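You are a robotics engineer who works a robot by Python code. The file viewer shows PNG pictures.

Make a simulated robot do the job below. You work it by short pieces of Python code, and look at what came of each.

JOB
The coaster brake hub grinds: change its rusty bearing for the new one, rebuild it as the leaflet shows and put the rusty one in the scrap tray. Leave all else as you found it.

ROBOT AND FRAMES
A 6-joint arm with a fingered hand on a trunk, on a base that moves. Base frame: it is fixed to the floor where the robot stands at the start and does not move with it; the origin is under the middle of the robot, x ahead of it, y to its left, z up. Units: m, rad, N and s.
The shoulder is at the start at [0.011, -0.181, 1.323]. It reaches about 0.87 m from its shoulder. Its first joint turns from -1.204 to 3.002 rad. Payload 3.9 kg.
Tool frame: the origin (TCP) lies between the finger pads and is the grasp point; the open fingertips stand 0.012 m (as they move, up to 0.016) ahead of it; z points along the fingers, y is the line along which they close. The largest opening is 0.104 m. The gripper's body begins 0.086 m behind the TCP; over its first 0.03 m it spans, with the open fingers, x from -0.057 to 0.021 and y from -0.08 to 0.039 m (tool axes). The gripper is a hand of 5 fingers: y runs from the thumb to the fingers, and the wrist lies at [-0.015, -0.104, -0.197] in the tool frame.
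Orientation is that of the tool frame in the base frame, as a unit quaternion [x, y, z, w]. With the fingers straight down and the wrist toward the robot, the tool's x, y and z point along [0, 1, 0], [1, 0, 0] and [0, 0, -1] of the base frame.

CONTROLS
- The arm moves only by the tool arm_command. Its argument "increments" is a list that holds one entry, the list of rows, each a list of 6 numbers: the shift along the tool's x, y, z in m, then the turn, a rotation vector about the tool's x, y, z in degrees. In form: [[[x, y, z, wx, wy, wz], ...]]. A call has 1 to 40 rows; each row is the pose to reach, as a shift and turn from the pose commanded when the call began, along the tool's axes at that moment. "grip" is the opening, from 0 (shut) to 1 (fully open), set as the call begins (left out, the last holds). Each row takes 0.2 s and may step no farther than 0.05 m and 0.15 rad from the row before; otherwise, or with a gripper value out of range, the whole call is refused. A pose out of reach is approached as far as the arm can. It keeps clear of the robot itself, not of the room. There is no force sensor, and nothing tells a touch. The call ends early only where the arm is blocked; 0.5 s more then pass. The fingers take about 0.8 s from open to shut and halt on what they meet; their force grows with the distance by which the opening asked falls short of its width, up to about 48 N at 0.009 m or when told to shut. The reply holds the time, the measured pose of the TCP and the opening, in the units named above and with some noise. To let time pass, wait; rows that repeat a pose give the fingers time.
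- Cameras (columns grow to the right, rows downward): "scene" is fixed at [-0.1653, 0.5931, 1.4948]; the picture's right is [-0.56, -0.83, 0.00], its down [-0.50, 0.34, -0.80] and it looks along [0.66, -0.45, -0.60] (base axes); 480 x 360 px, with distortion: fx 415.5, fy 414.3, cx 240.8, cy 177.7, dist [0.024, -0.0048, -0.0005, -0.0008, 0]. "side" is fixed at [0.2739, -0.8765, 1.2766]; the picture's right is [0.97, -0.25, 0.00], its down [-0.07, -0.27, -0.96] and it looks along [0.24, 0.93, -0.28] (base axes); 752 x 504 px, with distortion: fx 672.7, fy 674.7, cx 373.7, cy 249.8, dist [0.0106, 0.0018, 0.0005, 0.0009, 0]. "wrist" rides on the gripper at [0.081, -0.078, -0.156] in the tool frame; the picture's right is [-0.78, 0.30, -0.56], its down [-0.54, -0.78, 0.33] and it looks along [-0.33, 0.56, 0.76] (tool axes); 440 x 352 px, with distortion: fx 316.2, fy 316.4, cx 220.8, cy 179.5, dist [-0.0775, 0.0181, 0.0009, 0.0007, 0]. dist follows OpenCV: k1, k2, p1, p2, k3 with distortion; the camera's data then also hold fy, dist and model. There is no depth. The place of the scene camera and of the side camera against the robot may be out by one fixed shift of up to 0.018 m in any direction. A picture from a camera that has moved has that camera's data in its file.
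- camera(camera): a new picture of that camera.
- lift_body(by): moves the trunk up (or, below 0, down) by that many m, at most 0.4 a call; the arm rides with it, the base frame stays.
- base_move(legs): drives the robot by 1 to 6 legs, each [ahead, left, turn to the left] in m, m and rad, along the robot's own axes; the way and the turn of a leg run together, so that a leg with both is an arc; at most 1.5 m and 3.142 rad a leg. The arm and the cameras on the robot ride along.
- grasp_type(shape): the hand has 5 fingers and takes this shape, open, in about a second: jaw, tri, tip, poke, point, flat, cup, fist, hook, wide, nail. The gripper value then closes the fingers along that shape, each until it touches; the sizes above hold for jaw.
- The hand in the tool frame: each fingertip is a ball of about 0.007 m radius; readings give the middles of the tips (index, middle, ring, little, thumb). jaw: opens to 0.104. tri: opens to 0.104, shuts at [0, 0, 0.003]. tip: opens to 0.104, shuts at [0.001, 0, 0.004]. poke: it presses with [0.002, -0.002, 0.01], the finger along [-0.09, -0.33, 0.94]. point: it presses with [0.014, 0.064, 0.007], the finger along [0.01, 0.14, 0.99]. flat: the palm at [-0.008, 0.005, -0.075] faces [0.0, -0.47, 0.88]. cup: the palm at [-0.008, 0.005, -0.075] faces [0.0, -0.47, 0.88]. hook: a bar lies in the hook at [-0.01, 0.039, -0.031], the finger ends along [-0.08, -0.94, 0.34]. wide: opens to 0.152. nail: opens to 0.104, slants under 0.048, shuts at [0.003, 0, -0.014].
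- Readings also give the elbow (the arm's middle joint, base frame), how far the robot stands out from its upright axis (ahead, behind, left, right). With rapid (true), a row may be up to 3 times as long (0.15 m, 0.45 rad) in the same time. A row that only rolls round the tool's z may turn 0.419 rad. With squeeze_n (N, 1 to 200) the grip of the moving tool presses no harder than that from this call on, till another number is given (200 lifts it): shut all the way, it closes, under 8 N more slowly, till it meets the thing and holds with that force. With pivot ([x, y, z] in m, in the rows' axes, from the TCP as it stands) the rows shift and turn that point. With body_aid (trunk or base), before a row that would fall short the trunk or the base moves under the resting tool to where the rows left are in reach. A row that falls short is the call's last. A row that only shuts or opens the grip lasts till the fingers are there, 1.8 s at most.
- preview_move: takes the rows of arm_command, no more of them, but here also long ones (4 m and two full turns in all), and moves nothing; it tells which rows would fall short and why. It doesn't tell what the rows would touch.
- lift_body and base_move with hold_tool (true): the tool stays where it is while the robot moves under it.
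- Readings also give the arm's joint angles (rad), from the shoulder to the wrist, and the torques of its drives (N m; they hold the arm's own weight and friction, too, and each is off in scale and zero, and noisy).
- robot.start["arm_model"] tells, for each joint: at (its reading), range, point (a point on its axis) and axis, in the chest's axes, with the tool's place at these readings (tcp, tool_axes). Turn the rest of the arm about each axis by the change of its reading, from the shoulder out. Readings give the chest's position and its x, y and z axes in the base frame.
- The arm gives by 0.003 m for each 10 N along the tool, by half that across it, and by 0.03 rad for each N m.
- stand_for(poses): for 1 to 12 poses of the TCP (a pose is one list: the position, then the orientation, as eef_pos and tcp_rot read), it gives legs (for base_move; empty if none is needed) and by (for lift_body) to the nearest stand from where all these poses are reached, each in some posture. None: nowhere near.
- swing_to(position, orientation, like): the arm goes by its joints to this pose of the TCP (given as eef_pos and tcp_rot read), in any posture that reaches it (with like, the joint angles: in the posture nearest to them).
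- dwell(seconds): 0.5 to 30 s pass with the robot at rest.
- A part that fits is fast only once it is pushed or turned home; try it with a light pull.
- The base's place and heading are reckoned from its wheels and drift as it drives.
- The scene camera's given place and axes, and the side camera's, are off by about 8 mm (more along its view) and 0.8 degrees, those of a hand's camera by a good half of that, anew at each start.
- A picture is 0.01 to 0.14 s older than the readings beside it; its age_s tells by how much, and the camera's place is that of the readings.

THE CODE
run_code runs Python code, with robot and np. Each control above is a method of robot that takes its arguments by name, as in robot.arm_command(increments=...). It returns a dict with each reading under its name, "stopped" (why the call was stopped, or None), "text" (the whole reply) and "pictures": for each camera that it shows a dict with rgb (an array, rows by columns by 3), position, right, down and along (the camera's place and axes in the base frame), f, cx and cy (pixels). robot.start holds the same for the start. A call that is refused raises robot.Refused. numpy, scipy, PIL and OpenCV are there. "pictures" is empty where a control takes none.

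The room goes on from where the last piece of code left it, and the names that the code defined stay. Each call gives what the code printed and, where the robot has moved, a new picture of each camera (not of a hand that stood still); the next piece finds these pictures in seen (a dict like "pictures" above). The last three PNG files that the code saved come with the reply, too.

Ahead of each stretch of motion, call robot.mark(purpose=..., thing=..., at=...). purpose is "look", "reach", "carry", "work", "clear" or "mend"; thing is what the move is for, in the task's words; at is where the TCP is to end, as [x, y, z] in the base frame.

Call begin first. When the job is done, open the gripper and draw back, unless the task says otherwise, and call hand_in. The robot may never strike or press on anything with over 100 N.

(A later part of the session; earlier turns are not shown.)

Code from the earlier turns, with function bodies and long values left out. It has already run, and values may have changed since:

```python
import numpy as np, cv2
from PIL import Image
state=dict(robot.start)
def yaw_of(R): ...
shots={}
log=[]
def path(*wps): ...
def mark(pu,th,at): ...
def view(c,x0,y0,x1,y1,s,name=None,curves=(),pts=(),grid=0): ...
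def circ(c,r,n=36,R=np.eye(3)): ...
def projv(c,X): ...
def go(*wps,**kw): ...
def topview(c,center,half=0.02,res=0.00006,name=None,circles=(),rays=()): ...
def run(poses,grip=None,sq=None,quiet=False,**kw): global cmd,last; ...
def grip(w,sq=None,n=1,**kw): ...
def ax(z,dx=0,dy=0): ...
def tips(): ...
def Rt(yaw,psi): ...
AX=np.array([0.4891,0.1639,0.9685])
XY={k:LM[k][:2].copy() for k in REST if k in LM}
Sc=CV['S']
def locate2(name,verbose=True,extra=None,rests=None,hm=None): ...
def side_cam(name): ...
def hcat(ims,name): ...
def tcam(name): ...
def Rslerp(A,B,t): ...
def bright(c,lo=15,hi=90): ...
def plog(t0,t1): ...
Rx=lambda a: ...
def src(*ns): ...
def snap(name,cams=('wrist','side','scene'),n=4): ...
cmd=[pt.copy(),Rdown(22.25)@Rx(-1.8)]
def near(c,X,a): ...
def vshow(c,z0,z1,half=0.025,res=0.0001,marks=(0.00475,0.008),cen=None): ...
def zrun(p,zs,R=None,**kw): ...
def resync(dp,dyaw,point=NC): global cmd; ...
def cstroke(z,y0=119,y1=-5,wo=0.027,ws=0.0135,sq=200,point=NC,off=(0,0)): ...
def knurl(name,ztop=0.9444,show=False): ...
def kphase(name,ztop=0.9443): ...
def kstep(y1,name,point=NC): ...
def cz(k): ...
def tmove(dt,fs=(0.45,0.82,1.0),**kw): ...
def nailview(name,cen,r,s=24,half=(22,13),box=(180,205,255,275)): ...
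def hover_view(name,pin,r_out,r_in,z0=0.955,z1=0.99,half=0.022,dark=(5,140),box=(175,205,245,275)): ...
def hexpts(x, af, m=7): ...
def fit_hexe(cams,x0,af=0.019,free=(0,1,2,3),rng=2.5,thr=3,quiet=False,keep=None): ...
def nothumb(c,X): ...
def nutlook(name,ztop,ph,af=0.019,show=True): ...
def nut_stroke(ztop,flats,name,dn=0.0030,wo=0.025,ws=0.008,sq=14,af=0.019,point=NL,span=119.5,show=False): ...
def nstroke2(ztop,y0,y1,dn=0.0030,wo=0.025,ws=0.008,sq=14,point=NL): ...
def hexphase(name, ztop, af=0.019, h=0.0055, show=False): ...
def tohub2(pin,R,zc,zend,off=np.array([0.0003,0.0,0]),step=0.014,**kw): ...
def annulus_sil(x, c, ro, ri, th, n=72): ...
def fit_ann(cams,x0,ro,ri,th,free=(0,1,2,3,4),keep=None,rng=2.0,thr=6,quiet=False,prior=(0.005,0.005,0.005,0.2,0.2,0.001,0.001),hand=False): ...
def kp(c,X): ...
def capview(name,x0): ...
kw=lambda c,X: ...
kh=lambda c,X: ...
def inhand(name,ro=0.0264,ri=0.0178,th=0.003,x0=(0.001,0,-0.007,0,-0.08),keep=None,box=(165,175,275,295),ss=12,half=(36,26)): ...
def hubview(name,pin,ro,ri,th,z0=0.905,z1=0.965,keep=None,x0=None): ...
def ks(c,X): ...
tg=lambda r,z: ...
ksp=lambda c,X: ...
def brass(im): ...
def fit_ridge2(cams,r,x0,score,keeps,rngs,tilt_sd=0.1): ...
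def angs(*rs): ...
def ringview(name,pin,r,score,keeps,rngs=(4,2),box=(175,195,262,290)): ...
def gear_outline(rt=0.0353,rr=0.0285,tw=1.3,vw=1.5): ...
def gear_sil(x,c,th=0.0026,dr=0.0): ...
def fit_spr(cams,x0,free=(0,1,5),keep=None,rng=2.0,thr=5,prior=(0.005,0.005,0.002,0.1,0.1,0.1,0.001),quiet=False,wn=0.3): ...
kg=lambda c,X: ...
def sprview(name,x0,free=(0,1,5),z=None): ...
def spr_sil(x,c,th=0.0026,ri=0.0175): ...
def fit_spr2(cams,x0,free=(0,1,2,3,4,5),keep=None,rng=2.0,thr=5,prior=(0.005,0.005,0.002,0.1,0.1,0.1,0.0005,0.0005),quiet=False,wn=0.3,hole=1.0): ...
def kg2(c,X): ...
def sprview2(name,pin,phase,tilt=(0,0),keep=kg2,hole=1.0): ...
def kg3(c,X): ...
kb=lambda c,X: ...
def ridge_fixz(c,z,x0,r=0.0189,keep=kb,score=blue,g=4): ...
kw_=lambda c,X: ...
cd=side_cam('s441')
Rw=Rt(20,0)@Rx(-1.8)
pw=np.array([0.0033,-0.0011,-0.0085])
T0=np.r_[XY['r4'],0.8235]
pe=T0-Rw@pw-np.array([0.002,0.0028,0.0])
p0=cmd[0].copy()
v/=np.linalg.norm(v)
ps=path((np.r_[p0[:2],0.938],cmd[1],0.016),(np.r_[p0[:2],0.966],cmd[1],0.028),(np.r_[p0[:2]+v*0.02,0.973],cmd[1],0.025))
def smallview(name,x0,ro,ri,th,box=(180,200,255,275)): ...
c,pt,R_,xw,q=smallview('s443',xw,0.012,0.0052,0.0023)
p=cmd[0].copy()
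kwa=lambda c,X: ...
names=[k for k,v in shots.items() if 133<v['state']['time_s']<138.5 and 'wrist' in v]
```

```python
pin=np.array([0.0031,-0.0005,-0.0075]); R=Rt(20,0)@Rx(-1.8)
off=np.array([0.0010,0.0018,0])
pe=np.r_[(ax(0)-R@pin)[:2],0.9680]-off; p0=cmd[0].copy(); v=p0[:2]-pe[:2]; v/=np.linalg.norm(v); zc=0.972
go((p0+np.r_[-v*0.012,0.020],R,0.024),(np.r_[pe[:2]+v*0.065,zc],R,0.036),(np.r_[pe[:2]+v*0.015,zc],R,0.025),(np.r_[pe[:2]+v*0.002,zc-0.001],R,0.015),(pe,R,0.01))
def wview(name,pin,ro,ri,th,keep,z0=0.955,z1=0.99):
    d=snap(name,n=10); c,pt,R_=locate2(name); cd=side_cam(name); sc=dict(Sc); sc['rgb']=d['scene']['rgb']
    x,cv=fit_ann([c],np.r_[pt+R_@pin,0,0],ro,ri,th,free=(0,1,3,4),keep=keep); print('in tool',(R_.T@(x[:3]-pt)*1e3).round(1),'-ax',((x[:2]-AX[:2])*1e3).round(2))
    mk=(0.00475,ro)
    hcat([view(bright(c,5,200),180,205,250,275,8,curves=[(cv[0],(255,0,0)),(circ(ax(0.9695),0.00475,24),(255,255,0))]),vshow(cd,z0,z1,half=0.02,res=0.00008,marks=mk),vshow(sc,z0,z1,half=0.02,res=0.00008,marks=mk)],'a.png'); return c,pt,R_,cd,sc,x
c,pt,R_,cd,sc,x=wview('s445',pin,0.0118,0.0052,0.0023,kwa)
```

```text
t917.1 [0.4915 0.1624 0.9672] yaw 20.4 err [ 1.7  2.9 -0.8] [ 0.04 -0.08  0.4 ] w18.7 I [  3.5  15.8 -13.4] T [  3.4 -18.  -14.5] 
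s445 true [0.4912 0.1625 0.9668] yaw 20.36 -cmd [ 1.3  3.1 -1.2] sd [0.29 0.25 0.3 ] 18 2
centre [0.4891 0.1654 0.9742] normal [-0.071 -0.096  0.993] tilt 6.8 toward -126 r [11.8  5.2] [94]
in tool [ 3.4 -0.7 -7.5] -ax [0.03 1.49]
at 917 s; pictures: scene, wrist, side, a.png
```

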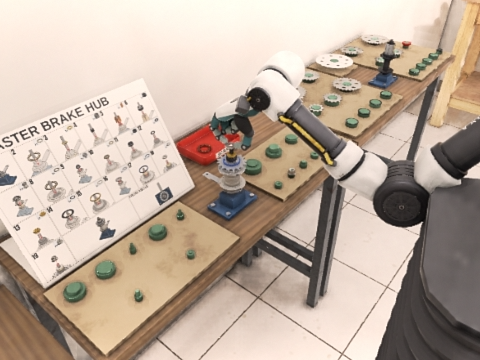

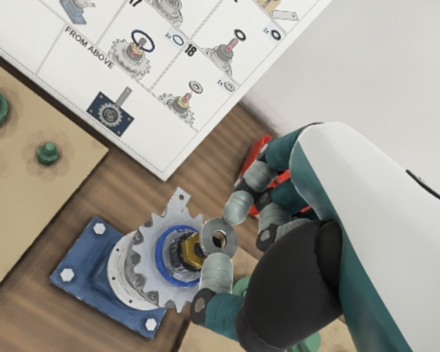

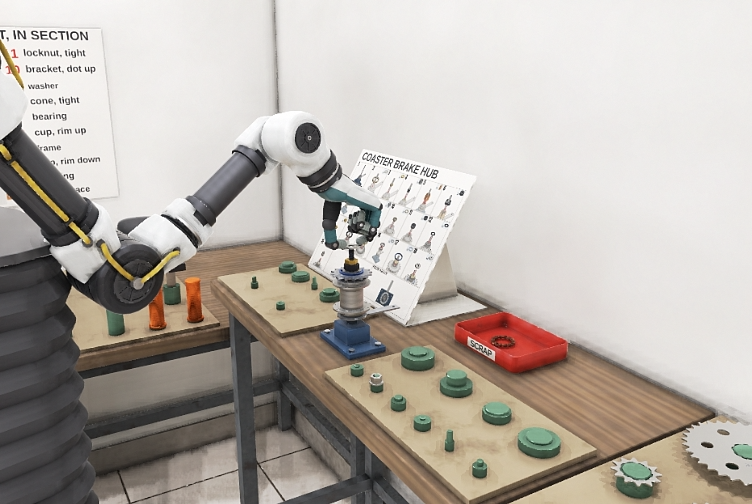

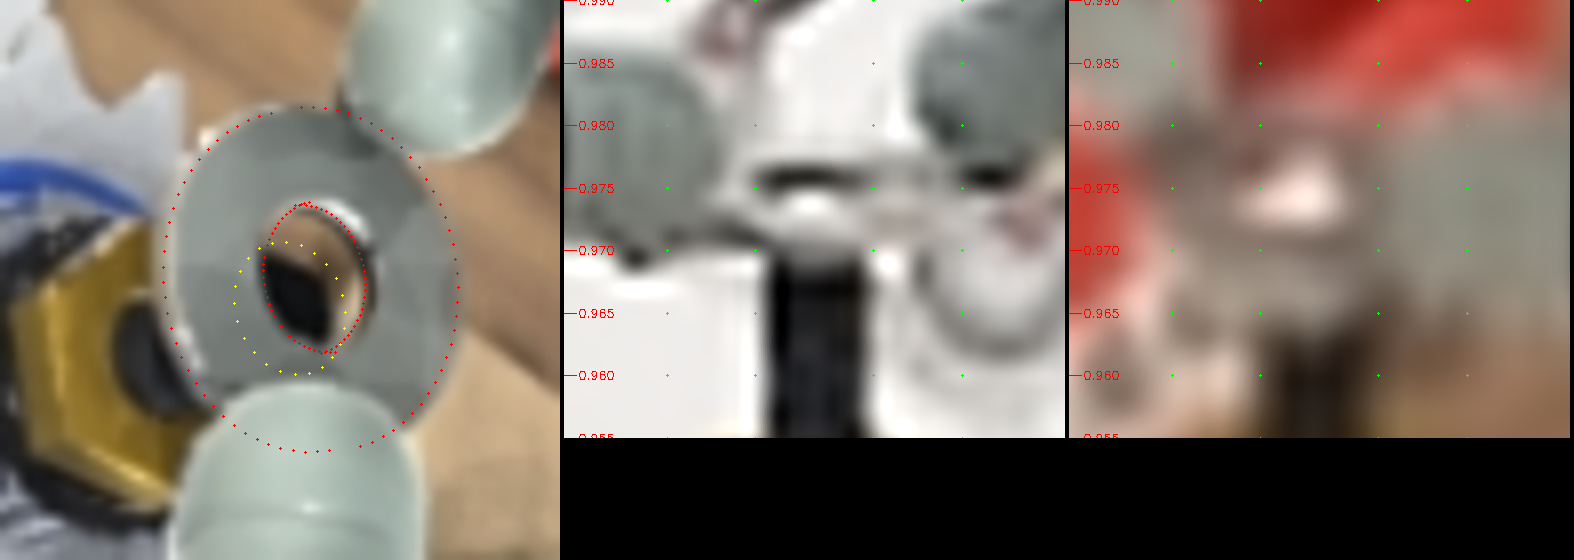

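```python
p=cmd[0]+[0.0001,-0.0014,0]
zrun(p,[p[2]-0.0003,p[2]-0.002,p[2]-0.004,p[2]-0.006,p[2]-0.008]); tips()
c,pt,R_,cd,sc,x=wview('s446',pin,0.0118,0.0052,0.0023,kwa,z0=0.948,z1=0.983)
```

```text
t918.5 [0.4887 0.1611 0.9582] yaw 20.3 err [-1.3  3.  -1.8] [ 0.04 -0.01  0.3 ] w18.7 I [  2.7  17.2 -13. ] T [  3.4 -18.  -14.5] 
tips [[2.7, 17.2, -13.0], [-8.7, -1.9, -58.5], [3.4, -18.0, -14.5]] tau [17.32, -0.26, -0.1, 5.38, -0.66, 1.02, 0.04]
s446 true [0.4909 0.1609 0.9586] yaw 20.35 -cmd [ 0.9  2.9 -1.4] sd [0.25 0.21 0.29] 17 2
centre [0.4888 0.1639 0.9661] normal [-0.039  0.015  0.999] tilt 2.4 toward 159 r [11.8  5.2] [89]
in tool [ 3.5 -0.7 -7.5] -ax [-0.32  0.03]
at 918 s; pictures: scene, wrist, side, a.png
```

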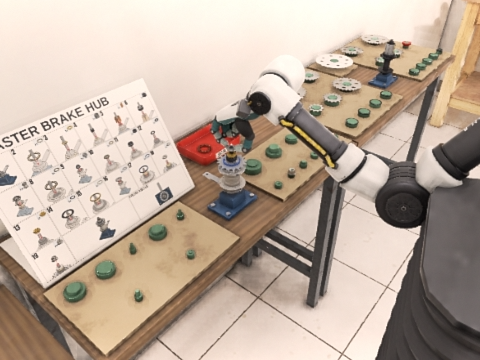

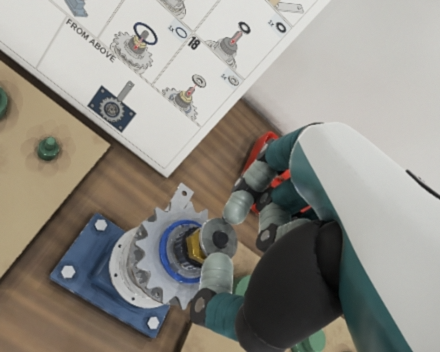

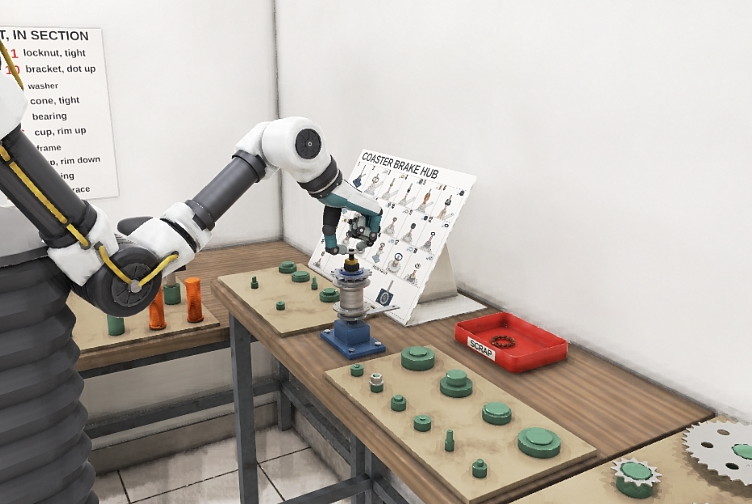

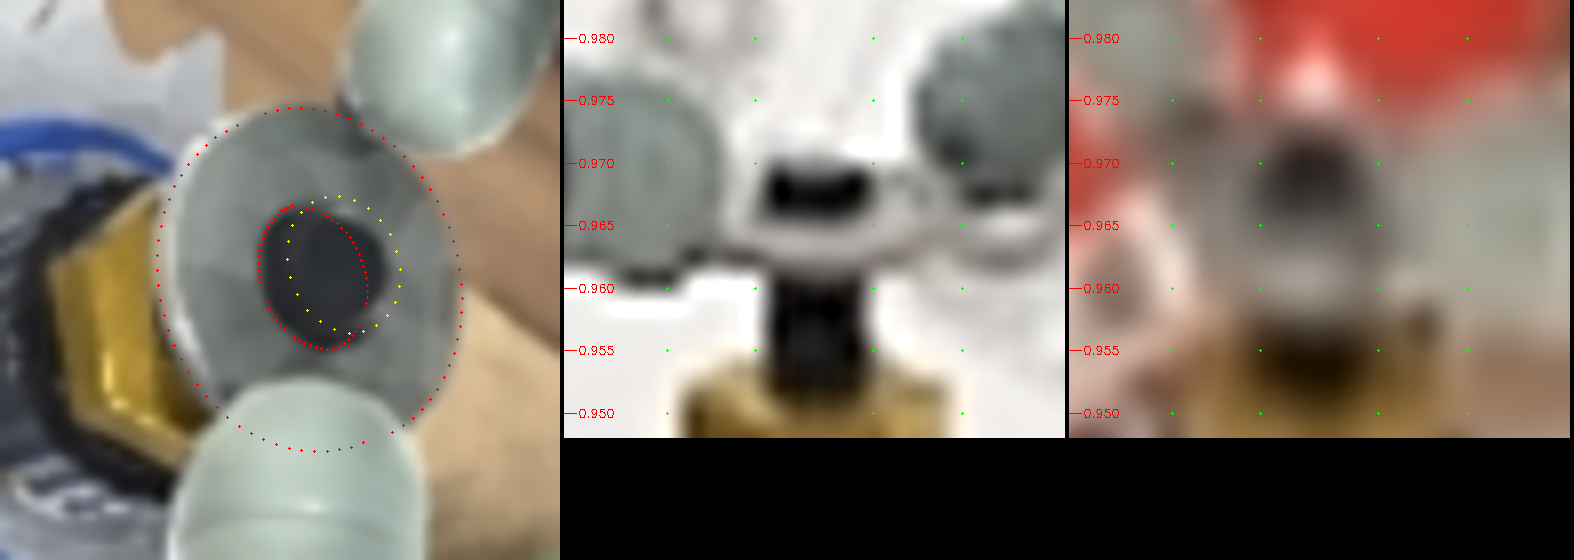

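```python
p=cmd[0]+[0.0001,-0.0002,0]
zrun(p,[p[2]-0.004,p[2]-0.008,p[2]-0.011,p[2]-0.0128]); tips()
mark('clear','washer',cmd[0]+[0,0,0.03])
grip(0.027,200)
d=snap('s447',n=8); c,pt,R_=locate2('s447'); cd=side_cam('s447')
names=[k for k,v in shots.items() if 120<v['state']['time_s']<132 and 'side' in v]; print(names)
hcat([view(bright(c,5,200),180,205,250,275,6)]+[vshow(side_cam(s),0.935,0.975,half=0.02,res=0.00009,marks=(0.00475,0.012)) for s in ['s447']+names[-2:]],'a.png')
plog(0,129)
```

```text
0.41, 0.83, -0.02]
15.4 z0.9840 y  -8.0 p 0 e [-0.7  2.   2. ] ez0.1 w37.6 I [0. 0. 0.] T [0. 0. 0.] [-0.87, 0.75, 0.0]
16.4 z0.9652 y  -9.0 p 0 e [ 1.1 -0.9 -0.4] ez0.4 w31.2 I [ 0.3 23.4  3.9] T [ -0.9 -25.1   3. ] [-0.94, 0.79, 0.0]
17.9 z0.9652 y  -9.0 p 0 e [ 1.3 -1.5  1.2] ez0.3 w13.1 I [ 0.8 12.8  3.7] T [  0.3 -11.7   2.5] [-0.77, 0.31, -0.02]
20.1 z0.9655 y  51.0 p 0 e [-4.4  5.8  1.5] ez0.7 w7.1 I [0.7 7.2 2.9] T [ 7.2  1.3 -1.1] [-2.51, -0.1, -0.3]
21.3 z0.9655 y  51.0 p 0 e [-1.4 -0.7  1. ] ez0.1 w41.3 I [ 0.2 26.3  3.8] T [ -0.2 -27.7   3. ] [-0.41, 0.93, 0.03]
22.7 z0.9950 y  17.0 p 0 e [ 0.4 -2.6  1.4] ez-0.0 w41.1 I [ 0.2 26.3  3.8] T [ -0.2 -27.7   3. ] [-0.72, 1.04, 0.0]
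25.1 z0.9655 y  17.0 p 0 e [0.6 0.1 0.7] ez0.1 w33.1 I [ 8.4 21.5  4. ] T [ -0.4 -20.7   2.5] [-0.73, 0.94, 0.02]
26.5 z0.9655 y  17.0 p 0 e [-0.6  0.4  0.4] ez0.1 w10.8 I [8.3 9.7 4.2] T [  1.  -11.6   1.8] [-1.27, 0.77, -0.07]
28.0 z0.9655 y  37.0 p 0 e [3.1 1.5 2.1] ez0.2 w5.4 I [6.4 7.6 3.2] T [10.6  5.1 -3.6] [-0.83, -1.85, -0.02]
29.4 z0.9655 y  37.0 p 0 e [-1.2 -1.6  1. ] ez0.1 w36.7 I [ 9.2 24.9  4.6] T [  0.7 -25.6   2.6] [-0.47, 0.95, 0.06]
30.1 z0.9648 y  39.0 p 0 e [-0.  -0.5  0.2] ez0.1 w24.5 I [ 8.2 16.2  3.1] T [ -0.6 -16.    2.1] [-0.59, 0.89, 0.04]
31.5 z0.9648 y  39.0 p 0 e [-0.  -0.5  0.9] ez-0.0 w12.0 I [ 9.5 12.9  3.5] T [  0.7 -12.3   2. ] [-0.43, 0.64, 0.01]
32.2 z0.9648 y  39.0 p 0 e [-0.6 -1.6  2.1] ez-0.1 w9.0 I [ 9.5 12.9  3.5] T [  1.5 -12.4   1.9] [-0.17, 0.52, 0.03]
33.4 z0.9648 y  51.0 p 0 e [-2.9 -2.   3.6] ez0.2 w6.6 I [ 4.5 13.5  4.3] T [ 2.2 -9.8  2.2] [0.03, 1.45, 0.02]
34.7 z0.9648 y  51.0 p 0 e [-0.8 -0.7 -0.8] ez0.4 w38.2 I [ 9.4 24.6  4.3] T [ -0.2 -26.8   1.5] [-0.44, 0.97, 0.01]
37.7 z0.9932 y  -5.0 p55 e [-1.3 -0.4  1.5] ez0.1 w37.9 I [ 9.4 24.6  4.3] T [ -0.2 -26.8   1.5] [-0.54, 1.24, 0.01]
40.1 z0.9630 y  -5.0 p55 e [-0.6 -0.2 -0.3] ez-0.0 w30.2 I [ 1.3 15.8  3.4] T [  0.7 -18.    2.6] [-0.66, 1.39, -0.02]
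41.1 z0.9630 y  -5.0 p55 e [-1.5  1.9  1.5] ez-0.0 w18.5 I [ 0.8 15.4  2. ] T [ 0.7 -9.2 -0.6] [-1.44, 2.07, 0.1]
42.4 z0.9630 y  15.0 p55 e [-5.2  0.6  0.9] ez0.3 w18.4 I [ 0.8 15.4  2. ] T [ 0.4 -7.8 -0.5] [-1.21, 2.37, 0.04]
44.2 z0.9634 y  60.0 p55 e [0.3 0.7 0.7] ez0.3 w16.1 I [ 1.4 11.   4. ] T [  0.  -14.1   2.2] [0.0, 0.57, -0.05]
45.6 z0.9634 y  60.0 p55 e [ 0.4 -0.2  0.6] ez0.1 w25.3 I [-0.3 20.2  3.7] T [ -0.1 -21.4   2.3] [0.44, 0.24, -0.02]
48.3 z0.9652 y   0.0 p 0 e [ 0.8  0.4 -0.2] ez0.0 w29.7 I [-0.6 21.3  3.8] T [ -0.1 -23.1   3.5] [-0.91, 0.98, -0.01]
49.8 z0.9652 y   0.0 p 0 e [0.7 0.  2. ] ez0.1 w9.1 I [ 1.  11.   4.4] T [  0.3 -14.5   2.6] [-0.5, 0.14, 0.0]
51.5 z0.9652 y 120.0 p 0 e [-1.8  1.7  2.2] ez0.2 w8.2 I [1.2 9.8 3.7] T [  0.6 -14.3   3.6] [-0.47, 0.01, -0.09]
52.2 z0.9702 y 120.0 p 0 e [-1.6  1.1 -2.4] ez0.3 w8.1 I [ 1.1 11.   4. ] T [  0.6 -14.3   3.6] [-0.24, 0.08, 0.05]
54.1 z0.9648 y  -4.0 p 0 e [ 0.3  0.4 -0.7] ez0.0 w29.1 I [-0.7 21.3  4.5] T [ -0.4 -22.    2.8] [-0.95, 0.95, 0.04]
55.7 z0.9648 y  -4.0 p 0 e [0.6 0.2 1.3] ez0.1 w13.2 I [ 0.7 10.6  4.6] T [  0.  -14.1   1.8] [-0.59, 0.03, -0.04]
57.7 z0.9703 y 118.0 p 0 e [-0.8  0.5 -0.8] ez0.6 w11.7 I [ 0.7 10.6  4.6] T [  0.9 -12.9   2. ] [-0.09, 0.06, 0.03]
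59.6 z0.9650 y  -6.0 p 0 e [ 1.1 -0.7  0.2] ez-0.2 w28.8 I [ 0.5 21.8  3.6] T [  0.3 -22.    1.7] [-0.94, 0.71, -0.01]
61.0 z0.9650 y  -6.0 p 0 e [ 0.2 -1.2  1.7] ez0.1 w10.7 I [ 1.2 11.   3.4] T [  0.5 -14.5   2.6] [-0.65, 0.16, -0.02]
62.9 z0.9710 y 119.0 p 0 e [-0.9  0.2 -0.6] ez0.4 w8.5 I [ 1.2 11.   3.4] T [  0.8 -12.4   3.3] [-0.09, 0.14, 0.0]
64.7 z0.9652 y  -6.0 p 0 e [2.1 0.1 0.6] ez0.3 w29.8 I [ 0.2 20.3  4. ] T [  0.  -21.9   3. ] [-0.95, 0.77, -0.02]
66.3 z0.9652 y  -6.0 p 0 e [-0.  -0.8  1.5] ez0.3 w12.1 I [ 1.4 12.   2.2] T [ -0.5 -12.8   3.3] [-0.7, 0.41, 0.02]
68.2 z0.9712 y 119.0 p 0 e [-0.3 -1.7 -2.9] ez0.4 w9.3 I [ 2.  12.5  4.1] T [  0.3 -12.3   3.1] [0.2, 0.24, 0.1]
70.3 z0.9652 y  -6.0 p 0 e [ 0.9 -1.8  0.6] ez0.1 w27.7 I [ 0.3 22.   4.4] T [ -0.3 -22.4   2.8] [-0.85, 0.82, 0.02]
71.7 z0.9652 y  -6.0 p 0 e [0.1 0.2 1.5] ez0.2 w14.9 I [ 1.  13.2  3.3] T [  0.1 -12.6   2. ] [-0.68, 0.54, 0.01]
73.6 z0.9712 y 119.0 p 0 e [-0.5  0.4 -1.8] ez0.3 w12.1 I [ 0.8 12.3  3.6] T [  0.  -12.1   2.5] [0.19, 0.11, 0.11]
75.6 z0.9658 y  -6.0 p 0 e [ 1.6 -0.6 -0.9] ez0.2 w30.5 I [ 0.6 20.3  4. ] T [ -0.4 -21.8   2.9] [-0.97, 0.67, 0.0]
76.9 z0.9658 y  -6.0 p 0 e [0.9 0.1 1. ] ez0.4 w15.5 I [ 0.  12.   4.2] T [  0.3 -13.8   2.6] [-0.67, 0.33, 0.0]
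78.9 z0.9718 y 119.0 p 0 e [-1.3  0.2 -1.2] ez0.4 w12.1 I [ 1.8 10.9  4. ] T [  0.6 -13.9   1.7] [0.15, 0.36, 0.06]
80.7 z0.9661 y  -6.0 p 0 e [-0.4 -0.5 -0.2] ez0.2 w28.9 I [-0.8 20.7  3.7] T [  0.7 -21.7   3.4] [-0.97, 0.68, -0.03]
81.9 z0.9661 y  -6.0 p 0 e [ 0.1 -0.2  1.2] ez0.3 w16.5 I [ 1.2 12.4  2.5] T [  0.9 -13.9   2.3] [-0.65, 0.31, -0.02]
83.8 z0.9721 y 119.0 p 0 e [-0.6  0.9 -0.9] ez0.3 w12.3 I [ 2.3 10.9  3.2] T [  0.3 -13.    1.8] [0.08, 0.21, 0.08]
85.7 z0.9660 y  -6.0 p 0 e [0.3 0.4 1.5] ez0.4 w30.4 I [ 0.3 21.6  4.1] T [  0.8 -22.2   3.6] [-0.94, 0.71, 0.01]
87.1 z0.9660 y  -6.0 p 0 e [ 0.9 -0.2  1.2] ez0.4 w13.7 I [ 1.8 12.7  4.3] T [  0.  -13.5   2.5] [-0.74, 0.44, -0.01]
88.8 z0.9720 y 119.0 p 0 e [-0.6 -1.7 -2.4] ez0.0 w13.8 I [ 1.2 11.9  3.7] T [  0.9 -12.2   2.4] [0.31, 0.35, 0.05]
90.7 z0.9664 y  -6.0 p 0 e [-1.   0.2  0.8] ez-0.1 w30.5 I [ 0.7 20.9  4.2] T [ -0.7 -22.6   3.4] [-0.95, 0.68, 0.0]
92.1 z0.9664 y  -6.0 p 0 e [-1.1  0.2  1.6] ez0.1 w16.3 I [ 1.3 13.4  3.3] T [  0.2 -13.5   2. ] [-0.75, 0.46, 0.01]
94.1 z0.9724 y 119.0 p 0 e [-1.1 -1.7 -1.5] ez0.1 w13.4 I [ 1.1 12.   2.8] T [  1.1 -12.4   2.1] [0.32, 0.68, 0.0]
96.0 z0.9667 y  -6.0 p 0 e [ 0.  -0.5 -0. ] ez0.2 w31.2 I [-0.4 21.5  4.3] T [  0.4 -22.4   2.3] [-0.88, 0.94, 0.06]
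97.4 z0.9667 y  -6.0 p 0 e [-0.2  0.5  1.2] ez0.1 w18.6 I [ 1.4 12.9  3. ] T [  0.5 -13.1   2.1] [-0.79, 0.58, 0.01]
99.1 z0.9727 y 119.0 p 0 e [-0.3  0.  -2.8] ez0.1 w12.5 I [ 0.7 12.2  3.1] T [  2.  -11.3   2.9] [0.4, 0.64, 0.02]
101.0 z0.9670 y  -6.0 p 0 e [-0.5  1.5 -0.2] ez0.1 w30.1 I [ 0.9 22.   4.5] T [ -0.3 -21.4   3.1] [-0.95, 0.69, 0.0]
102.4 z0.9670 y  -6.0 p 0 e [-0.4  1.5  2.1] ez0.3 w10.0 I [ 0.3 11.6  4.3] T [ -0.5 -13.2   3.2] [-0.71, 0.08, -0.04]
104.1 z0.9730 y 119.0 p 0 e [-0.4 -0.9 -2.1] ez0.0 w9.1 I [ 0.5 11.1  4.3] T [  2.2 -10.9   2.9] [0.06, 0.4, -0.04]
106.0 z0.9674 y  -6.0 p 0 e [ 0.4 -0.8  0.2] ez-0.0 w26.5 I [ 0.1 20.5  4. ] T [  0.1 -21.3   2.8] [-0.94, 0.73, 0.01]
107.4 z0.9674 y  -6.0 p 0 e [ 0.2 -0.2  1.7] ez0.1 w10.2 I [ 1.8 11.8  4.3] T [  0.2 -12.9   3. ] [-0.57, 0.27, -0.01]
109.3 z0.9734 y 119.0 p 0 e [-1.8  0.5 -0.1] ez0.3 w10.3 I [ 1.9 10.6  3.8] T [  0.2 -12.9   3. ] [0.02, 0.33, 0.03]
111.6 z0.9850 y  70.0 p 0 e [-0.8 -0.8  1.5] ez0.3 w10.4 I [ 1.9 10.6  3.8] T [  1.6 -12.8   3.1] [-0.38, 0.76, -0.01]
114.5 z0.8660 y  20.0 p 0 e [0.1 1.1 0.8] ez0.4 w10.4 I [ 1.9 10.6  3.8] T [  0.8 -12.4   3.4] [-0.8, 1.0, 0.01]
115.9 z0.8328 y  20.0 p 0 e [ 0.8  0.7 -0. ] ez0.3 w10.4 I [ 1.9 10.6  3.8] T [  0.8 -12.4   3.4] [-0.9, 0.9, 0.01]
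117.4 z0.8328 y  20.0 p 0 e [0.7 0.7 0.3] ez0.3 w26.2 I [ 0.9 21.9  4.1] T [ -0.3 -21.1   2.9] [-0.86, 0.91, 0.04]
120.2 z0.9850 y  20.0 p 0 e [-1.5  0.  -1.6] ez0.4 w34.5 I [ 0.2 24.7  4.1] T [  0.  -25.9   2.8] [-0.72, 1.06, 0.0]
121.9 z0.9562 y  20.0 p 0 e [0.2 0.9 0.3] ez0.4 w33.5 I [-0.1 23.7  3.2] T [ -0.3 -24.4   3.1] [-0.63, 0.85, 0.01]
123.2 z0.9562 y  20.0 p 0 e [0.6 0.6 0.3] ez0.4 w17.5 I [-0.1 15.   3.7] T [  0.3 -18.4   3.1] [-0.6, 0.76, 0.02]
124.2 z0.9642 y  20.0 p 0 e [-0.4 -2.1 -0.7] ez0.3 w18.2 I [ 0.3 11.4  3.4] T [  0.3 -18.4   3.1] [-0.82, 1.7, 0.03]
124.9 z0.9572 y  20.0 p 0 e [1.  0.2 5.4] ez0.3 w16.1 I [0.6 9.7 2.9] T [  0.  -16.7   3. ] [-0.32, 0.73, 0.05]
126.5 z0.9572 y  20.0 p 0 e [-0.5  0.5 -0.6] ez0.4 w37.8 I [-0.7 24.9  3.8] T [  0.2 -25.5   3.7] [-0.67, 0.91, 0.04]
127.3 z0.9850 y  20.0 p 0 e [1.1 0.6 0.6] ez0.4 w37.7 I [-0.7 24.9  3.8] T [  0.2 -25.5   3.7] [-0.58, 0.84, 0.02]
at 921 s; pictures: scene, wrist, side, a.png
```

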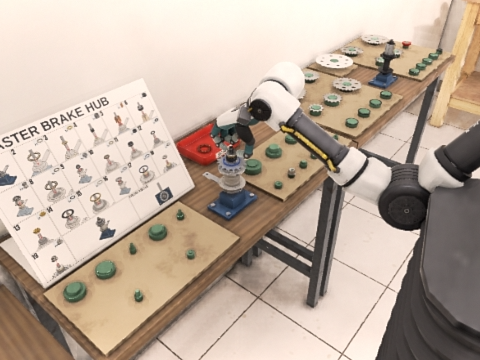

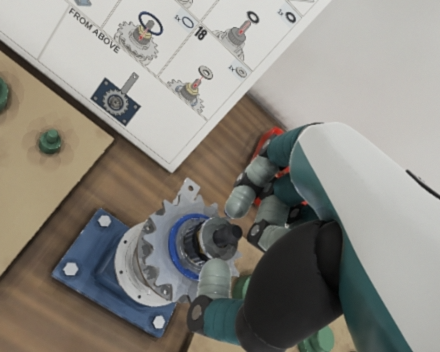

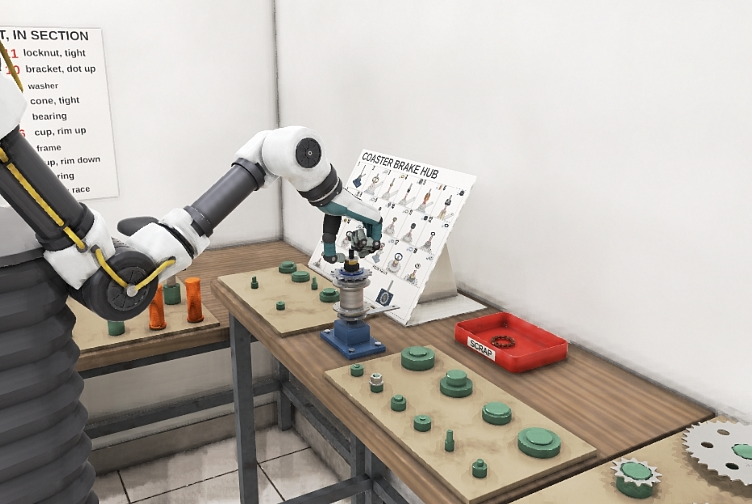

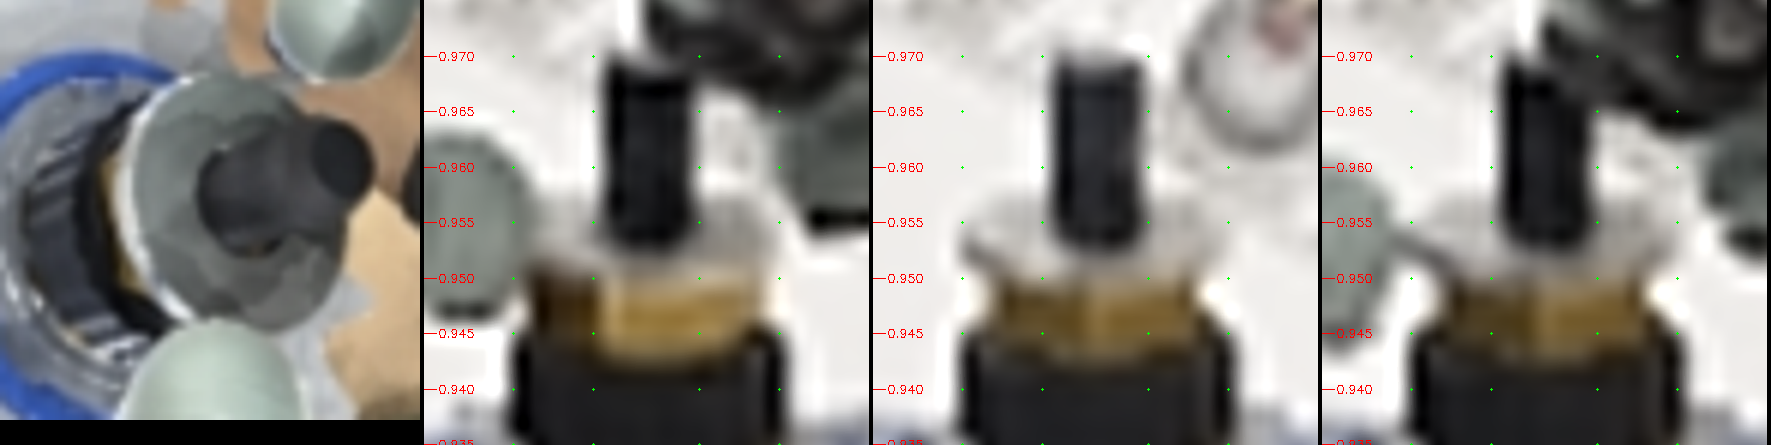

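```python
def plog2(t0,t1):
    for L in log:
        t,cp,cR,p,R,w,q,tau=L[:8]
        if not t0<=t<=t1: continue
        ft=np.array(L[9])*1e3
        print('%.1f'%t,'z%.4f'%cp[2],'y%4.0f'%yaw_of(cR),'e',((p-cp)*1e3).round(0).astype(int),'w%.1f'%(w*1e3),'Ix%.0f Tx%.0f'%(ft[0][0],ft[4][0]),tau[4:])
plog2(735,823)
print([(k,round(v['state']['time_s'])) for k,v in shots.items() if 735<v['state']['time_s']<824])
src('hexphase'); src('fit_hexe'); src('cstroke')
```

```text
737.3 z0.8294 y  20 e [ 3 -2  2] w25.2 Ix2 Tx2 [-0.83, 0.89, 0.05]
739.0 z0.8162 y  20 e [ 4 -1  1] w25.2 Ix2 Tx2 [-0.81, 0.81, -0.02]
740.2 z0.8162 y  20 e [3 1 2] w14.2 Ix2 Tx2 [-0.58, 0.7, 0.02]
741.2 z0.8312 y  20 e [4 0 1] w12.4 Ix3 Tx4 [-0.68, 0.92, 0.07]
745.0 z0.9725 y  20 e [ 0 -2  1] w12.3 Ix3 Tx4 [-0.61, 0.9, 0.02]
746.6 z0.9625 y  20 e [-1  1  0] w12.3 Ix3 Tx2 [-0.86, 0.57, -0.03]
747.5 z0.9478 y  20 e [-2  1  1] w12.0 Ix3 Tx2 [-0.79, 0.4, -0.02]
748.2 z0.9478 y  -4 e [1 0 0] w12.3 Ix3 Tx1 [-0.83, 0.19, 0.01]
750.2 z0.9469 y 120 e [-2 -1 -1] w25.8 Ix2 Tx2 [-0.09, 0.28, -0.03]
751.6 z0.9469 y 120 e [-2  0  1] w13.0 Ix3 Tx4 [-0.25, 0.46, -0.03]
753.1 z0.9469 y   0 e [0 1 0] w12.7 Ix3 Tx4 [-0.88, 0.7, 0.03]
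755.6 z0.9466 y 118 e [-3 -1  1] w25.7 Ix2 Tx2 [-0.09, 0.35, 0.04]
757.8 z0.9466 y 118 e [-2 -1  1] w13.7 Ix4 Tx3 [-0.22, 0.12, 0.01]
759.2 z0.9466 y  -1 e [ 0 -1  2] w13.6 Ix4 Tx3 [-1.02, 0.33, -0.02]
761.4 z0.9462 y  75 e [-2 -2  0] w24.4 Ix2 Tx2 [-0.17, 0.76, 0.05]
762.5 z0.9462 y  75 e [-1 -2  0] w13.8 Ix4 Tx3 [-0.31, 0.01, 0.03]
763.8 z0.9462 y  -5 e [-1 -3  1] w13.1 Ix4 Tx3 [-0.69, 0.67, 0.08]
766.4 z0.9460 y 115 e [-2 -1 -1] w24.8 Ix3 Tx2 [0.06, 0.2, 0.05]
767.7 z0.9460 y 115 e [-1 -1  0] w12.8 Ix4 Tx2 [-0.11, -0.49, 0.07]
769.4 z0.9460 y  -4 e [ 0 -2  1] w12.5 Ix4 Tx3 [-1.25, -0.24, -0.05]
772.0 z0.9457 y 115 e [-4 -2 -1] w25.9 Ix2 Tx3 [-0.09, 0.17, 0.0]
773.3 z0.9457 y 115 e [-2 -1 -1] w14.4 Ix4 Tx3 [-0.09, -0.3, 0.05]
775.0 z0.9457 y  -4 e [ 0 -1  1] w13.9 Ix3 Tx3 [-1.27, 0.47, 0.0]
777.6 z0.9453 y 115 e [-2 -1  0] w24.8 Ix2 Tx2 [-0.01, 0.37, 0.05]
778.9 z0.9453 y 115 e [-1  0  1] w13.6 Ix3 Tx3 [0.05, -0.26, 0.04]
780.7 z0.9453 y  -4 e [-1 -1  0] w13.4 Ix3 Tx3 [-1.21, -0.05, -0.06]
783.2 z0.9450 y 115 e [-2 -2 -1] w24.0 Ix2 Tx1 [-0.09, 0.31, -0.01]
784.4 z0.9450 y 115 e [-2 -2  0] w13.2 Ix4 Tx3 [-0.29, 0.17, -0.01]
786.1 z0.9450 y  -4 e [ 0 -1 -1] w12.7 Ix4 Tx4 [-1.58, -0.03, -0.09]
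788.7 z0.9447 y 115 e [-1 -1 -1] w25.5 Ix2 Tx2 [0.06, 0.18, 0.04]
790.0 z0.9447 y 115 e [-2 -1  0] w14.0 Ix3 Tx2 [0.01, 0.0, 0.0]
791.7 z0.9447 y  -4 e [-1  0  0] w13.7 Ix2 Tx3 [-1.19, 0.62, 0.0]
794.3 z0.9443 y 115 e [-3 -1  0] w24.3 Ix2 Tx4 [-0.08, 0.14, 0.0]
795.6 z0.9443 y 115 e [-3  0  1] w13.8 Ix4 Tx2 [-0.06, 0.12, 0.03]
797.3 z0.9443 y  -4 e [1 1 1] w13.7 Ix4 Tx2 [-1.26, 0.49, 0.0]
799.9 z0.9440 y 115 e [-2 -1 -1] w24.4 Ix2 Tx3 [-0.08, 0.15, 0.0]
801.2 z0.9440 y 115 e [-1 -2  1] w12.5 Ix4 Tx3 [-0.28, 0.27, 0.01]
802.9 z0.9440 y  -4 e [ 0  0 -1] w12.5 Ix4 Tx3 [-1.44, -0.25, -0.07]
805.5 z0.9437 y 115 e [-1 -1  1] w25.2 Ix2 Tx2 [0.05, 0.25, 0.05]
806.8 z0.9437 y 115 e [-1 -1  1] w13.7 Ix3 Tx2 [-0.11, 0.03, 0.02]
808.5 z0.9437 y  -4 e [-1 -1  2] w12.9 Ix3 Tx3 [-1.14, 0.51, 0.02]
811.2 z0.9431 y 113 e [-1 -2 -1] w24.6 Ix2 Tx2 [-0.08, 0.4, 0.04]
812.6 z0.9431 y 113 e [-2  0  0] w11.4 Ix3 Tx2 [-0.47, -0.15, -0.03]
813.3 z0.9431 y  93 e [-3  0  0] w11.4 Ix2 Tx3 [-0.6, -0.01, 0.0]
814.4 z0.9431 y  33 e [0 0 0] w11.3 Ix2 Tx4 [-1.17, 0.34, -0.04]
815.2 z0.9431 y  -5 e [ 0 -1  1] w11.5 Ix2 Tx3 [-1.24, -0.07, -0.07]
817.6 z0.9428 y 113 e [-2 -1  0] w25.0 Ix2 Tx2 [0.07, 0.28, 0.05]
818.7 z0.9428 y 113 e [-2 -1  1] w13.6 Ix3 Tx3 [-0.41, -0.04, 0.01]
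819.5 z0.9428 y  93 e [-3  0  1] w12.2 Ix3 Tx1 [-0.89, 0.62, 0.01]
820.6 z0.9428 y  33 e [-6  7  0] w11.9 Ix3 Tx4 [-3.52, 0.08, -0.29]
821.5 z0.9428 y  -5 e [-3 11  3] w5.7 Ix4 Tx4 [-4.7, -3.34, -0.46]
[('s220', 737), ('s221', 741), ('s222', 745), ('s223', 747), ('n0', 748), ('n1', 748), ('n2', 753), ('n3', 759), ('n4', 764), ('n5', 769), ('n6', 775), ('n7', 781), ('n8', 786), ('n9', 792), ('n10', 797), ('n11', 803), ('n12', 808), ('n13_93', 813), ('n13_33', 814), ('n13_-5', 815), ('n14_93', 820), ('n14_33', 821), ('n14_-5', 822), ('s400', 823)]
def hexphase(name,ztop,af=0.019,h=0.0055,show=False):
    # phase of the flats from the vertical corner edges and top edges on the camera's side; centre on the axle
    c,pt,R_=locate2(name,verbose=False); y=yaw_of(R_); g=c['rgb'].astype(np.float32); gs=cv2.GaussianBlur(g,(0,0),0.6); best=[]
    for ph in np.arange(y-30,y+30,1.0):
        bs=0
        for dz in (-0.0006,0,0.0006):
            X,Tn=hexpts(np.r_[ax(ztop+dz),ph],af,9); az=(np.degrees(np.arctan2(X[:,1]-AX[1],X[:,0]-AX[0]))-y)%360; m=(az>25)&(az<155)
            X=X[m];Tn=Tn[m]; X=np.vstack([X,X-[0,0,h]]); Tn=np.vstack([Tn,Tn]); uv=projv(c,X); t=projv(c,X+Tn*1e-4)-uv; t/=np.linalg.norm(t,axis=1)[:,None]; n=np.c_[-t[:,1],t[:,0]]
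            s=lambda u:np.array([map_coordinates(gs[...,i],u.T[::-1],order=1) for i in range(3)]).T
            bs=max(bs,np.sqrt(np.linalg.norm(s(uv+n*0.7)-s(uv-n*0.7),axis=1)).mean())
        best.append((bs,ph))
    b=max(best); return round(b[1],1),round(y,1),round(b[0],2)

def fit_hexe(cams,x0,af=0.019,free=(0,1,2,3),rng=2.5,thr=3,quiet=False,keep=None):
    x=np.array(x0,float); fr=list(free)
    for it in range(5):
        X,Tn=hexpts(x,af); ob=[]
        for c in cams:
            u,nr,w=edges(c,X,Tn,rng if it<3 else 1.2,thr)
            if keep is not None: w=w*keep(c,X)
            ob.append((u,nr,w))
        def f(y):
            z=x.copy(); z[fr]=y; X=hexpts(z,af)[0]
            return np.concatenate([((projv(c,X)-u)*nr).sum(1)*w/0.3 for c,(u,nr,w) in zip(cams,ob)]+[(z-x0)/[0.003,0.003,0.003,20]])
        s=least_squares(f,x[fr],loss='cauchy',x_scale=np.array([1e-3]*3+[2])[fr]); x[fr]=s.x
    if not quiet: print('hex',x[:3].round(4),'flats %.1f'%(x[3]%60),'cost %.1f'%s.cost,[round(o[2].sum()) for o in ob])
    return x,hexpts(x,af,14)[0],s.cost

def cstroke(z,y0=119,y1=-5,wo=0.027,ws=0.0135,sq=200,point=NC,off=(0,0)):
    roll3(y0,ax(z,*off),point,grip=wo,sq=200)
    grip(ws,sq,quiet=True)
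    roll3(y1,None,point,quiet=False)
at 921 s; pictures: none, as the robot has not moved
```

```python
plog2(648,734)
print([(k,round(v['state']['time_s'])) for k,v in shots.items() if (218<v['state']['time_s']<250 or v['state']['time_s']<60)])
```

```text
648.6 z0.9373 y 120 e [-2 -2  1] w18.4 Ix2 Tx1 [0.29, 0.22, 0.04]
650.5 z0.9370 y -10 e [-1 -2  0] w17.8 Ix3 Tx2 [-0.85, 1.38, 0.09]
653.0 z0.9370 y 120 e [-3 -2  1] w26.6 Ix3 Tx2 [0.05, 0.09, 0.04]
654.2 z0.9370 y 120 e [-2  0  0] w17.8 Ix2 Tx3 [0.14, -0.08, 0.06]
656.3 z0.9367 y -10 e [ 0 -2  2] w16.8 Ix4 Tx7 [-0.3, 1.15, 0.13]
659.2 z0.9361 y 120 e [-1 -1  0] w27.2 Ix2 Tx2 [-0.09, 0.25, 0.05]
660.4 z0.9361 y 120 e [-1 -3  2] w18.2 Ix1 Tx2 [0.28, 0.01, 0.06]
662.1 z0.9361 y -10 e [-2 -1  0] w17.6 Ix3 Tx2 [-0.72, 1.03, 0.09]
664.6 z0.9359 y 119 e [-1  1  0] w26.8 Ix2 Tx2 [0.04, 0.11, 0.05]
665.6 z0.9359 y 119 e [-2 -1  0] w20.0 Ix4 Tx2 [0.12, 0.22, 0.04]
667.3 z0.9359 y  -5 e [-1 -1  2] w20.5 Ix4 Tx1 [-0.71, 1.0, 0.1]
669.6 z0.9356 y 119 e [-2  1  1] w27.1 Ix1 Tx2 [0.08, 0.09, 0.07]
670.8 z0.9356 y 119 e [ 0 -1  2] w18.7 Ix2 Tx2 [0.49, 0.24, 0.05]
672.5 z0.9356 y  -5 e [-1  0  1] w18.1 Ix2 Tx2 [-0.84, 1.06, 0.08]
675.1 z0.9353 y 119 e [-3  0  0] w27.0 Ix3 Tx2 [0.04, 0.07, 0.04]
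676.2 z0.9353 y 119 e [-2 -2  1] w17.8 Ix2 Tx2 [0.23, 0.07, 0.05]
678.0 z0.9353 y  -5 e [-1 -1  1] w17.6 Ix3 Tx2 [-0.76, 0.75, 0.02]
680.5 z0.9350 y 119 e [-1  1  2] w27.6 Ix2 Tx2 [0.06, 0.22, 0.06]
681.7 z0.9350 y 119 e [-1 -1  0] w18.5 Ix2 Tx2 [0.36, -0.02, 0.07]
683.5 z0.9350 y  -5 e [-1 -2  2] w18.0 Ix7 Tx0 [-0.4, 1.08, 0.13]
685.9 z0.9347 y 119 e [-2 -1  1] w26.1 Ix2 Tx1 [-0.02, 0.22, 0.05]
687.0 z0.9347 y 119 e [-1 -1  0] w17.5 Ix1 Tx2 [0.25, -0.05, 0.07]
688.8 z0.9347 y  -5 e [-1 -3  1] w17.5 Ix8 Tx2 [-0.52, 0.95, 0.1]
691.4 z0.9339 y 119 e [-2  0  0] w27.3 Ix3 Tx2 [-0.04, 0.28, 0.01]
692.5 z0.9339 y 119 e [-1 -1  2] w18.0 Ix3 Tx2 [0.33, 0.16, 0.04]
694.4 z0.9339 y  -5 e [ 0 -3  2] w17.9 Ix6 Tx2 [-0.16, 1.43, 0.14]
696.9 z0.9336 y 119 e [-3 -1 -1] w28.0 Ix2 Tx2 [0.04, 0.09, 0.0]
698.0 z0.9336 y 119 e [-1 -1  0] w18.3 Ix3 Tx2 [0.43, 0.23, 0.06]
699.7 z0.9336 y  -5 e [-1 -1  1] w18.0 Ix3 Tx2 [-0.72, 0.98, 0.07]
702.2 z0.9333 y 119 e [-2 -1 -1] w26.5 Ix3 Tx2 [0.0, 0.11, 0.01]
703.4 z0.9333 y 119 e [-2 -1  2] w17.5 Ix3 Tx2 [0.06, 0.0, 0.01]
705.1 z0.9333 y  -5 e [ 0 -1  1] w17.3 Ix7 Tx0 [-0.58, 1.08, 0.07]
707.7 z0.9324 y 119 e [-2  1  1] w26.5 Ix2 Tx2 [-0.1, 0.05, 0.01]
708.9 z0.9324 y 119 e [-1 -2  2] w17.8 Ix3 Tx3 [0.44, 0.14, 0.06]
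709.6 z0.9324 y  95 e [-2 -1  2] w16.8 Ix2 Tx3 [0.34, 0.41, 0.06]
710.3 z0.9324 y  71 e [-2  0  1] w17.2 Ix6 Tx1 [-0.18, 0.69, 0.06]
711.0 z0.9324 y  64 e [-2 -1  1] w17.2 Ix3 Tx1 [-0.32, 0.75, 0.05]
711.6 z0.9324 y  57 e [-2 -1  1] w17.2 Ix2 Tx2 [-0.37, 0.67, 0.1]
712.7 z0.9324 y  -5 e [ 1 -6  0] w16.4 Ix3 Tx-2 [0.21, 1.26, 0.28]
714.1 z0.9324 y  -5 e [ 0 -1  1] w26.6 Ix3 Tx0 [-0.94, 0.77, 0.01]
715.2 z0.9321 y  33 e [0 1 0] w26.6 Ix3 Tx2 [-0.54, 0.87, 0.03]
716.4 z0.9321 y  33 e [-2 -1  1] w18.7 Ix2 Tx2 [-0.45, 1.85, 0.07]
717.1 z0.9321 y  14 e [-4  0  3] w18.1 Ix3 Tx-3 [-1.48, 1.63, 0.12]
717.8 z0.9321 y  -5 e [-2 -2  3] w17.5 Ix2 Tx-3 [-0.68, 1.56, 0.31]
719.2 z0.9321 y  -5 e [-1  0  1] w26.8 Ix4 Tx-0 [-0.89, 0.81, 0.0]
722.5 z0.8272 y  20 e [ 0 -2  1] w24.8 Ix3 Tx3 [-0.84, 0.91, 0.02]
723.5 z0.8132 y  20 e [ 2 -1  1] w24.8 Ix3 Tx3 [-0.9, 1.02, 0.0]
724.1 z0.8145 y  20 e [ 1 -1  1] w24.8 Ix3 Tx3 [-0.88, 0.91, 0.0]
725.2 z0.8145 y  20 e [ 1 -1  1] w15.3 Ix3 Tx3 [-0.78, 0.88, 0.04]
726.4 z0.8285 y  20 e [1 0 2] w15.2 Ix3 Tx3 [-0.78, 0.92, 0.02]
729.2 z0.9675 y  20 e [-1  0  0] w15.2 Ix3 Tx3 [-0.65, 0.98, 0.02]
730.5 z0.9585 y  20 e [-1 -1  1] w15.2 Ix3 Tx3 [-0.82, 1.13, 0.01]
731.6 z0.9386 y  20 e [0 0 1] w15.2 Ix3 Tx3 [-0.71, 1.05, 0.02]
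733.0 z0.9386 y  20 e [ 0  0 -1] w26.3 Ix2 Tx2 [-0.69, 0.98, 0.01]
733.9 z0.9530 y  20 e [-1 -1  1] w26.3 Ix2 Tx2 [-0.74, 0.85, -0.02]
[('s1', 6), ('s2', 9), ('s3', 10), ('s4', 12), ('s5', 14), ('s6', 15), ('s7', 18), ('s8', 20), ('s9', 21), ('s10', 25), ('s11', 26), ('s12', 28), ('s13', 29), ('s14', 32), ('s15', 32), ('s16', 33), ('s17', 39), ('s18', 41), ('s19', 42), ('s20', 44), ('s21', 46), ('s22', 52), ('s23', 52), ('s24', 58), ('s79', 222), ('s80', 222), ('s81', 224), ('s82', 228), ('s83', 232), ('s84', 234), ('s85', 241), ('s86', 244)]
at 921 s; pictures: none, as the robot has not moved
```

```python
names=['s79','s85','n13_-5','n14_93','n14_33','n14_-5','s400','s418']
ims=[]
for k in names:
    cc,ptk,Rk=locate2(k,verbose=False)
    im=topview(bright(cc,5,170),ax(0.9517),half=0.015,res=0.000075); cv2.putText(im,k+' y%.0f'%yaw_of(Rk),(10,390),0,0.6,(255,0,0),2); ims.append(im)
Image.fromarray(np.vstack([np.hstack(ims[:4]),np.hstack(ims[4:])])).save('a.png')
```

```text
at 921 s; pictures: a.png
```

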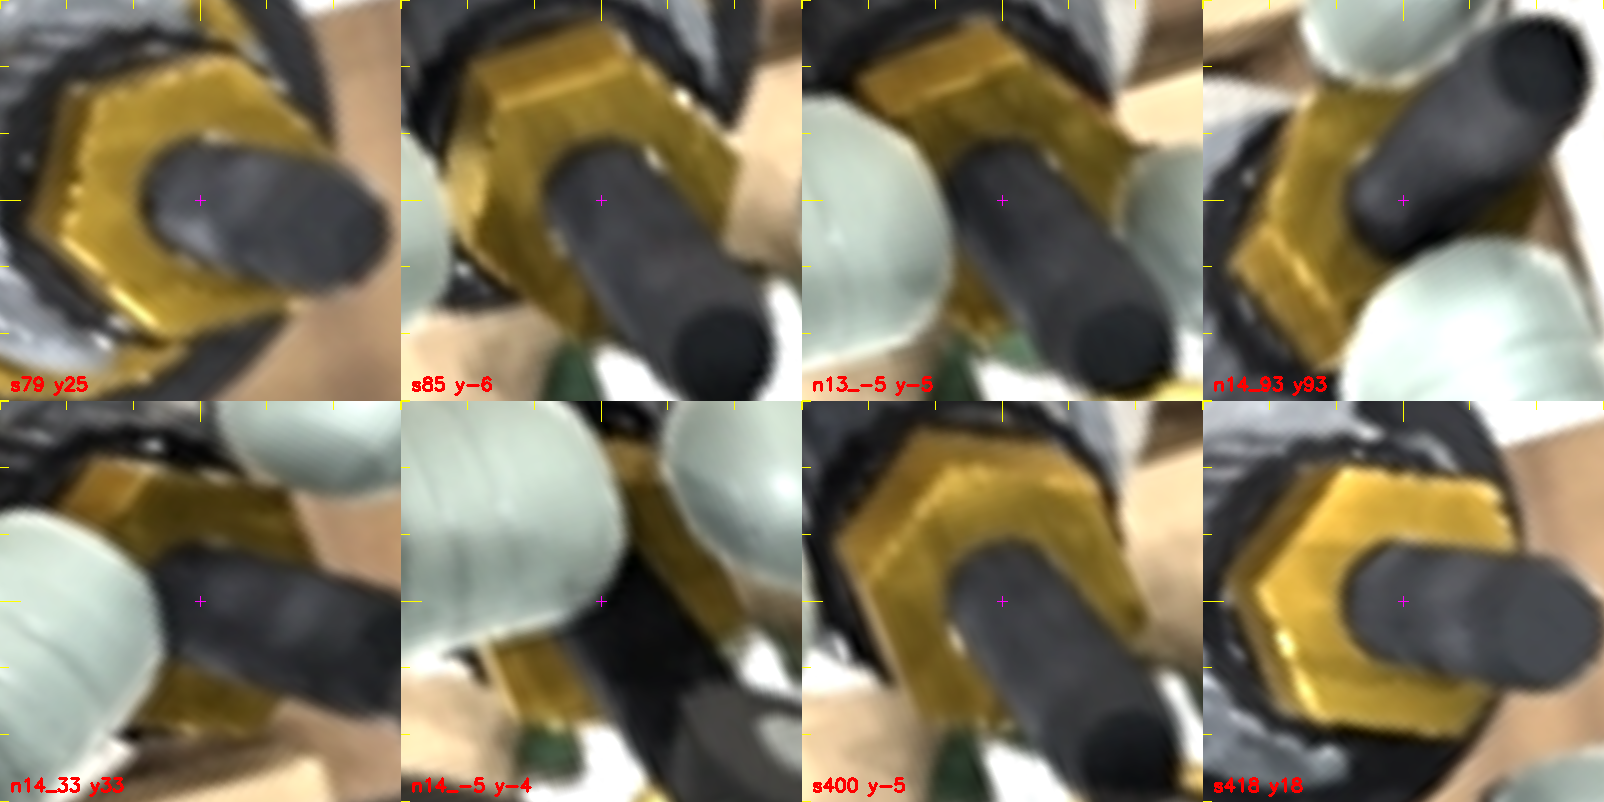

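```python
c42,_,_=locate2('s442'); c43,_,_=locate2('s443'); cd=side_cam('s447')
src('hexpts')
best=None
for af in (0.013,0.014,0.015,0.016):
    for ph in (0,20,40):
        x,X,cost=fit_hexe([c42,c43],np.r_[XY['r2'],0.8325,ph],af=af,quiet=True,free=(0,1,3))
        print(af,ph,x.round(4),round(cost,1))
hcat([topview(bright(cc,10,255),np.r_[XY['r2'],0.8325],half=0.014,res=0.00006,circles=(0.0075,)) for cc in (c42,c43)]+[vshow(cd,0.812,0.842,half=0.014,res=0.00006,marks=(0.0075,0.01),cen=XY['r2'])],'a.png')
hcat([vshow(side_cam(s),0.945,0.975,half=0.014,res=0.00006,marks=(0.0075,0.01)) for s in ('s3','s6','s10')],'b.png')
```

```text
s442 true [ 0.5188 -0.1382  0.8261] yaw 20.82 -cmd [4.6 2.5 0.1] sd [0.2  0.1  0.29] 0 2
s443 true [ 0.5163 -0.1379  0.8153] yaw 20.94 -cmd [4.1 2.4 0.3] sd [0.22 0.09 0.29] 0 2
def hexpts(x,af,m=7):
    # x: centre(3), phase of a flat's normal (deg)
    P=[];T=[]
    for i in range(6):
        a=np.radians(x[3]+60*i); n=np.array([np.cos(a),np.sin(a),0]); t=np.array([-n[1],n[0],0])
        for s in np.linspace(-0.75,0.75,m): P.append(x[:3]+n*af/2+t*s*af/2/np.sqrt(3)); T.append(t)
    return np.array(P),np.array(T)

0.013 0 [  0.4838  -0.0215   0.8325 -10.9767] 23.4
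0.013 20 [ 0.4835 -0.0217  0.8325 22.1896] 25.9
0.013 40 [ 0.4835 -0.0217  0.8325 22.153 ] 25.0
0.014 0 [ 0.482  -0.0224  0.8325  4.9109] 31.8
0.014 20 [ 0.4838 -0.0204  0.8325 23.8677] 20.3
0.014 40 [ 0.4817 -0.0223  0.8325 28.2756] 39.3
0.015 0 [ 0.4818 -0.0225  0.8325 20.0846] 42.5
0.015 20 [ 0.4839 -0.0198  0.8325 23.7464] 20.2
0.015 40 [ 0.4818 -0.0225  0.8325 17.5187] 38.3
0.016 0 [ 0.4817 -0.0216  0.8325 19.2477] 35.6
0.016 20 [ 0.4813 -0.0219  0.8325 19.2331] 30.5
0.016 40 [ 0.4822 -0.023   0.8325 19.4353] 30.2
at 921 s; pictures: a.png, b.png
```

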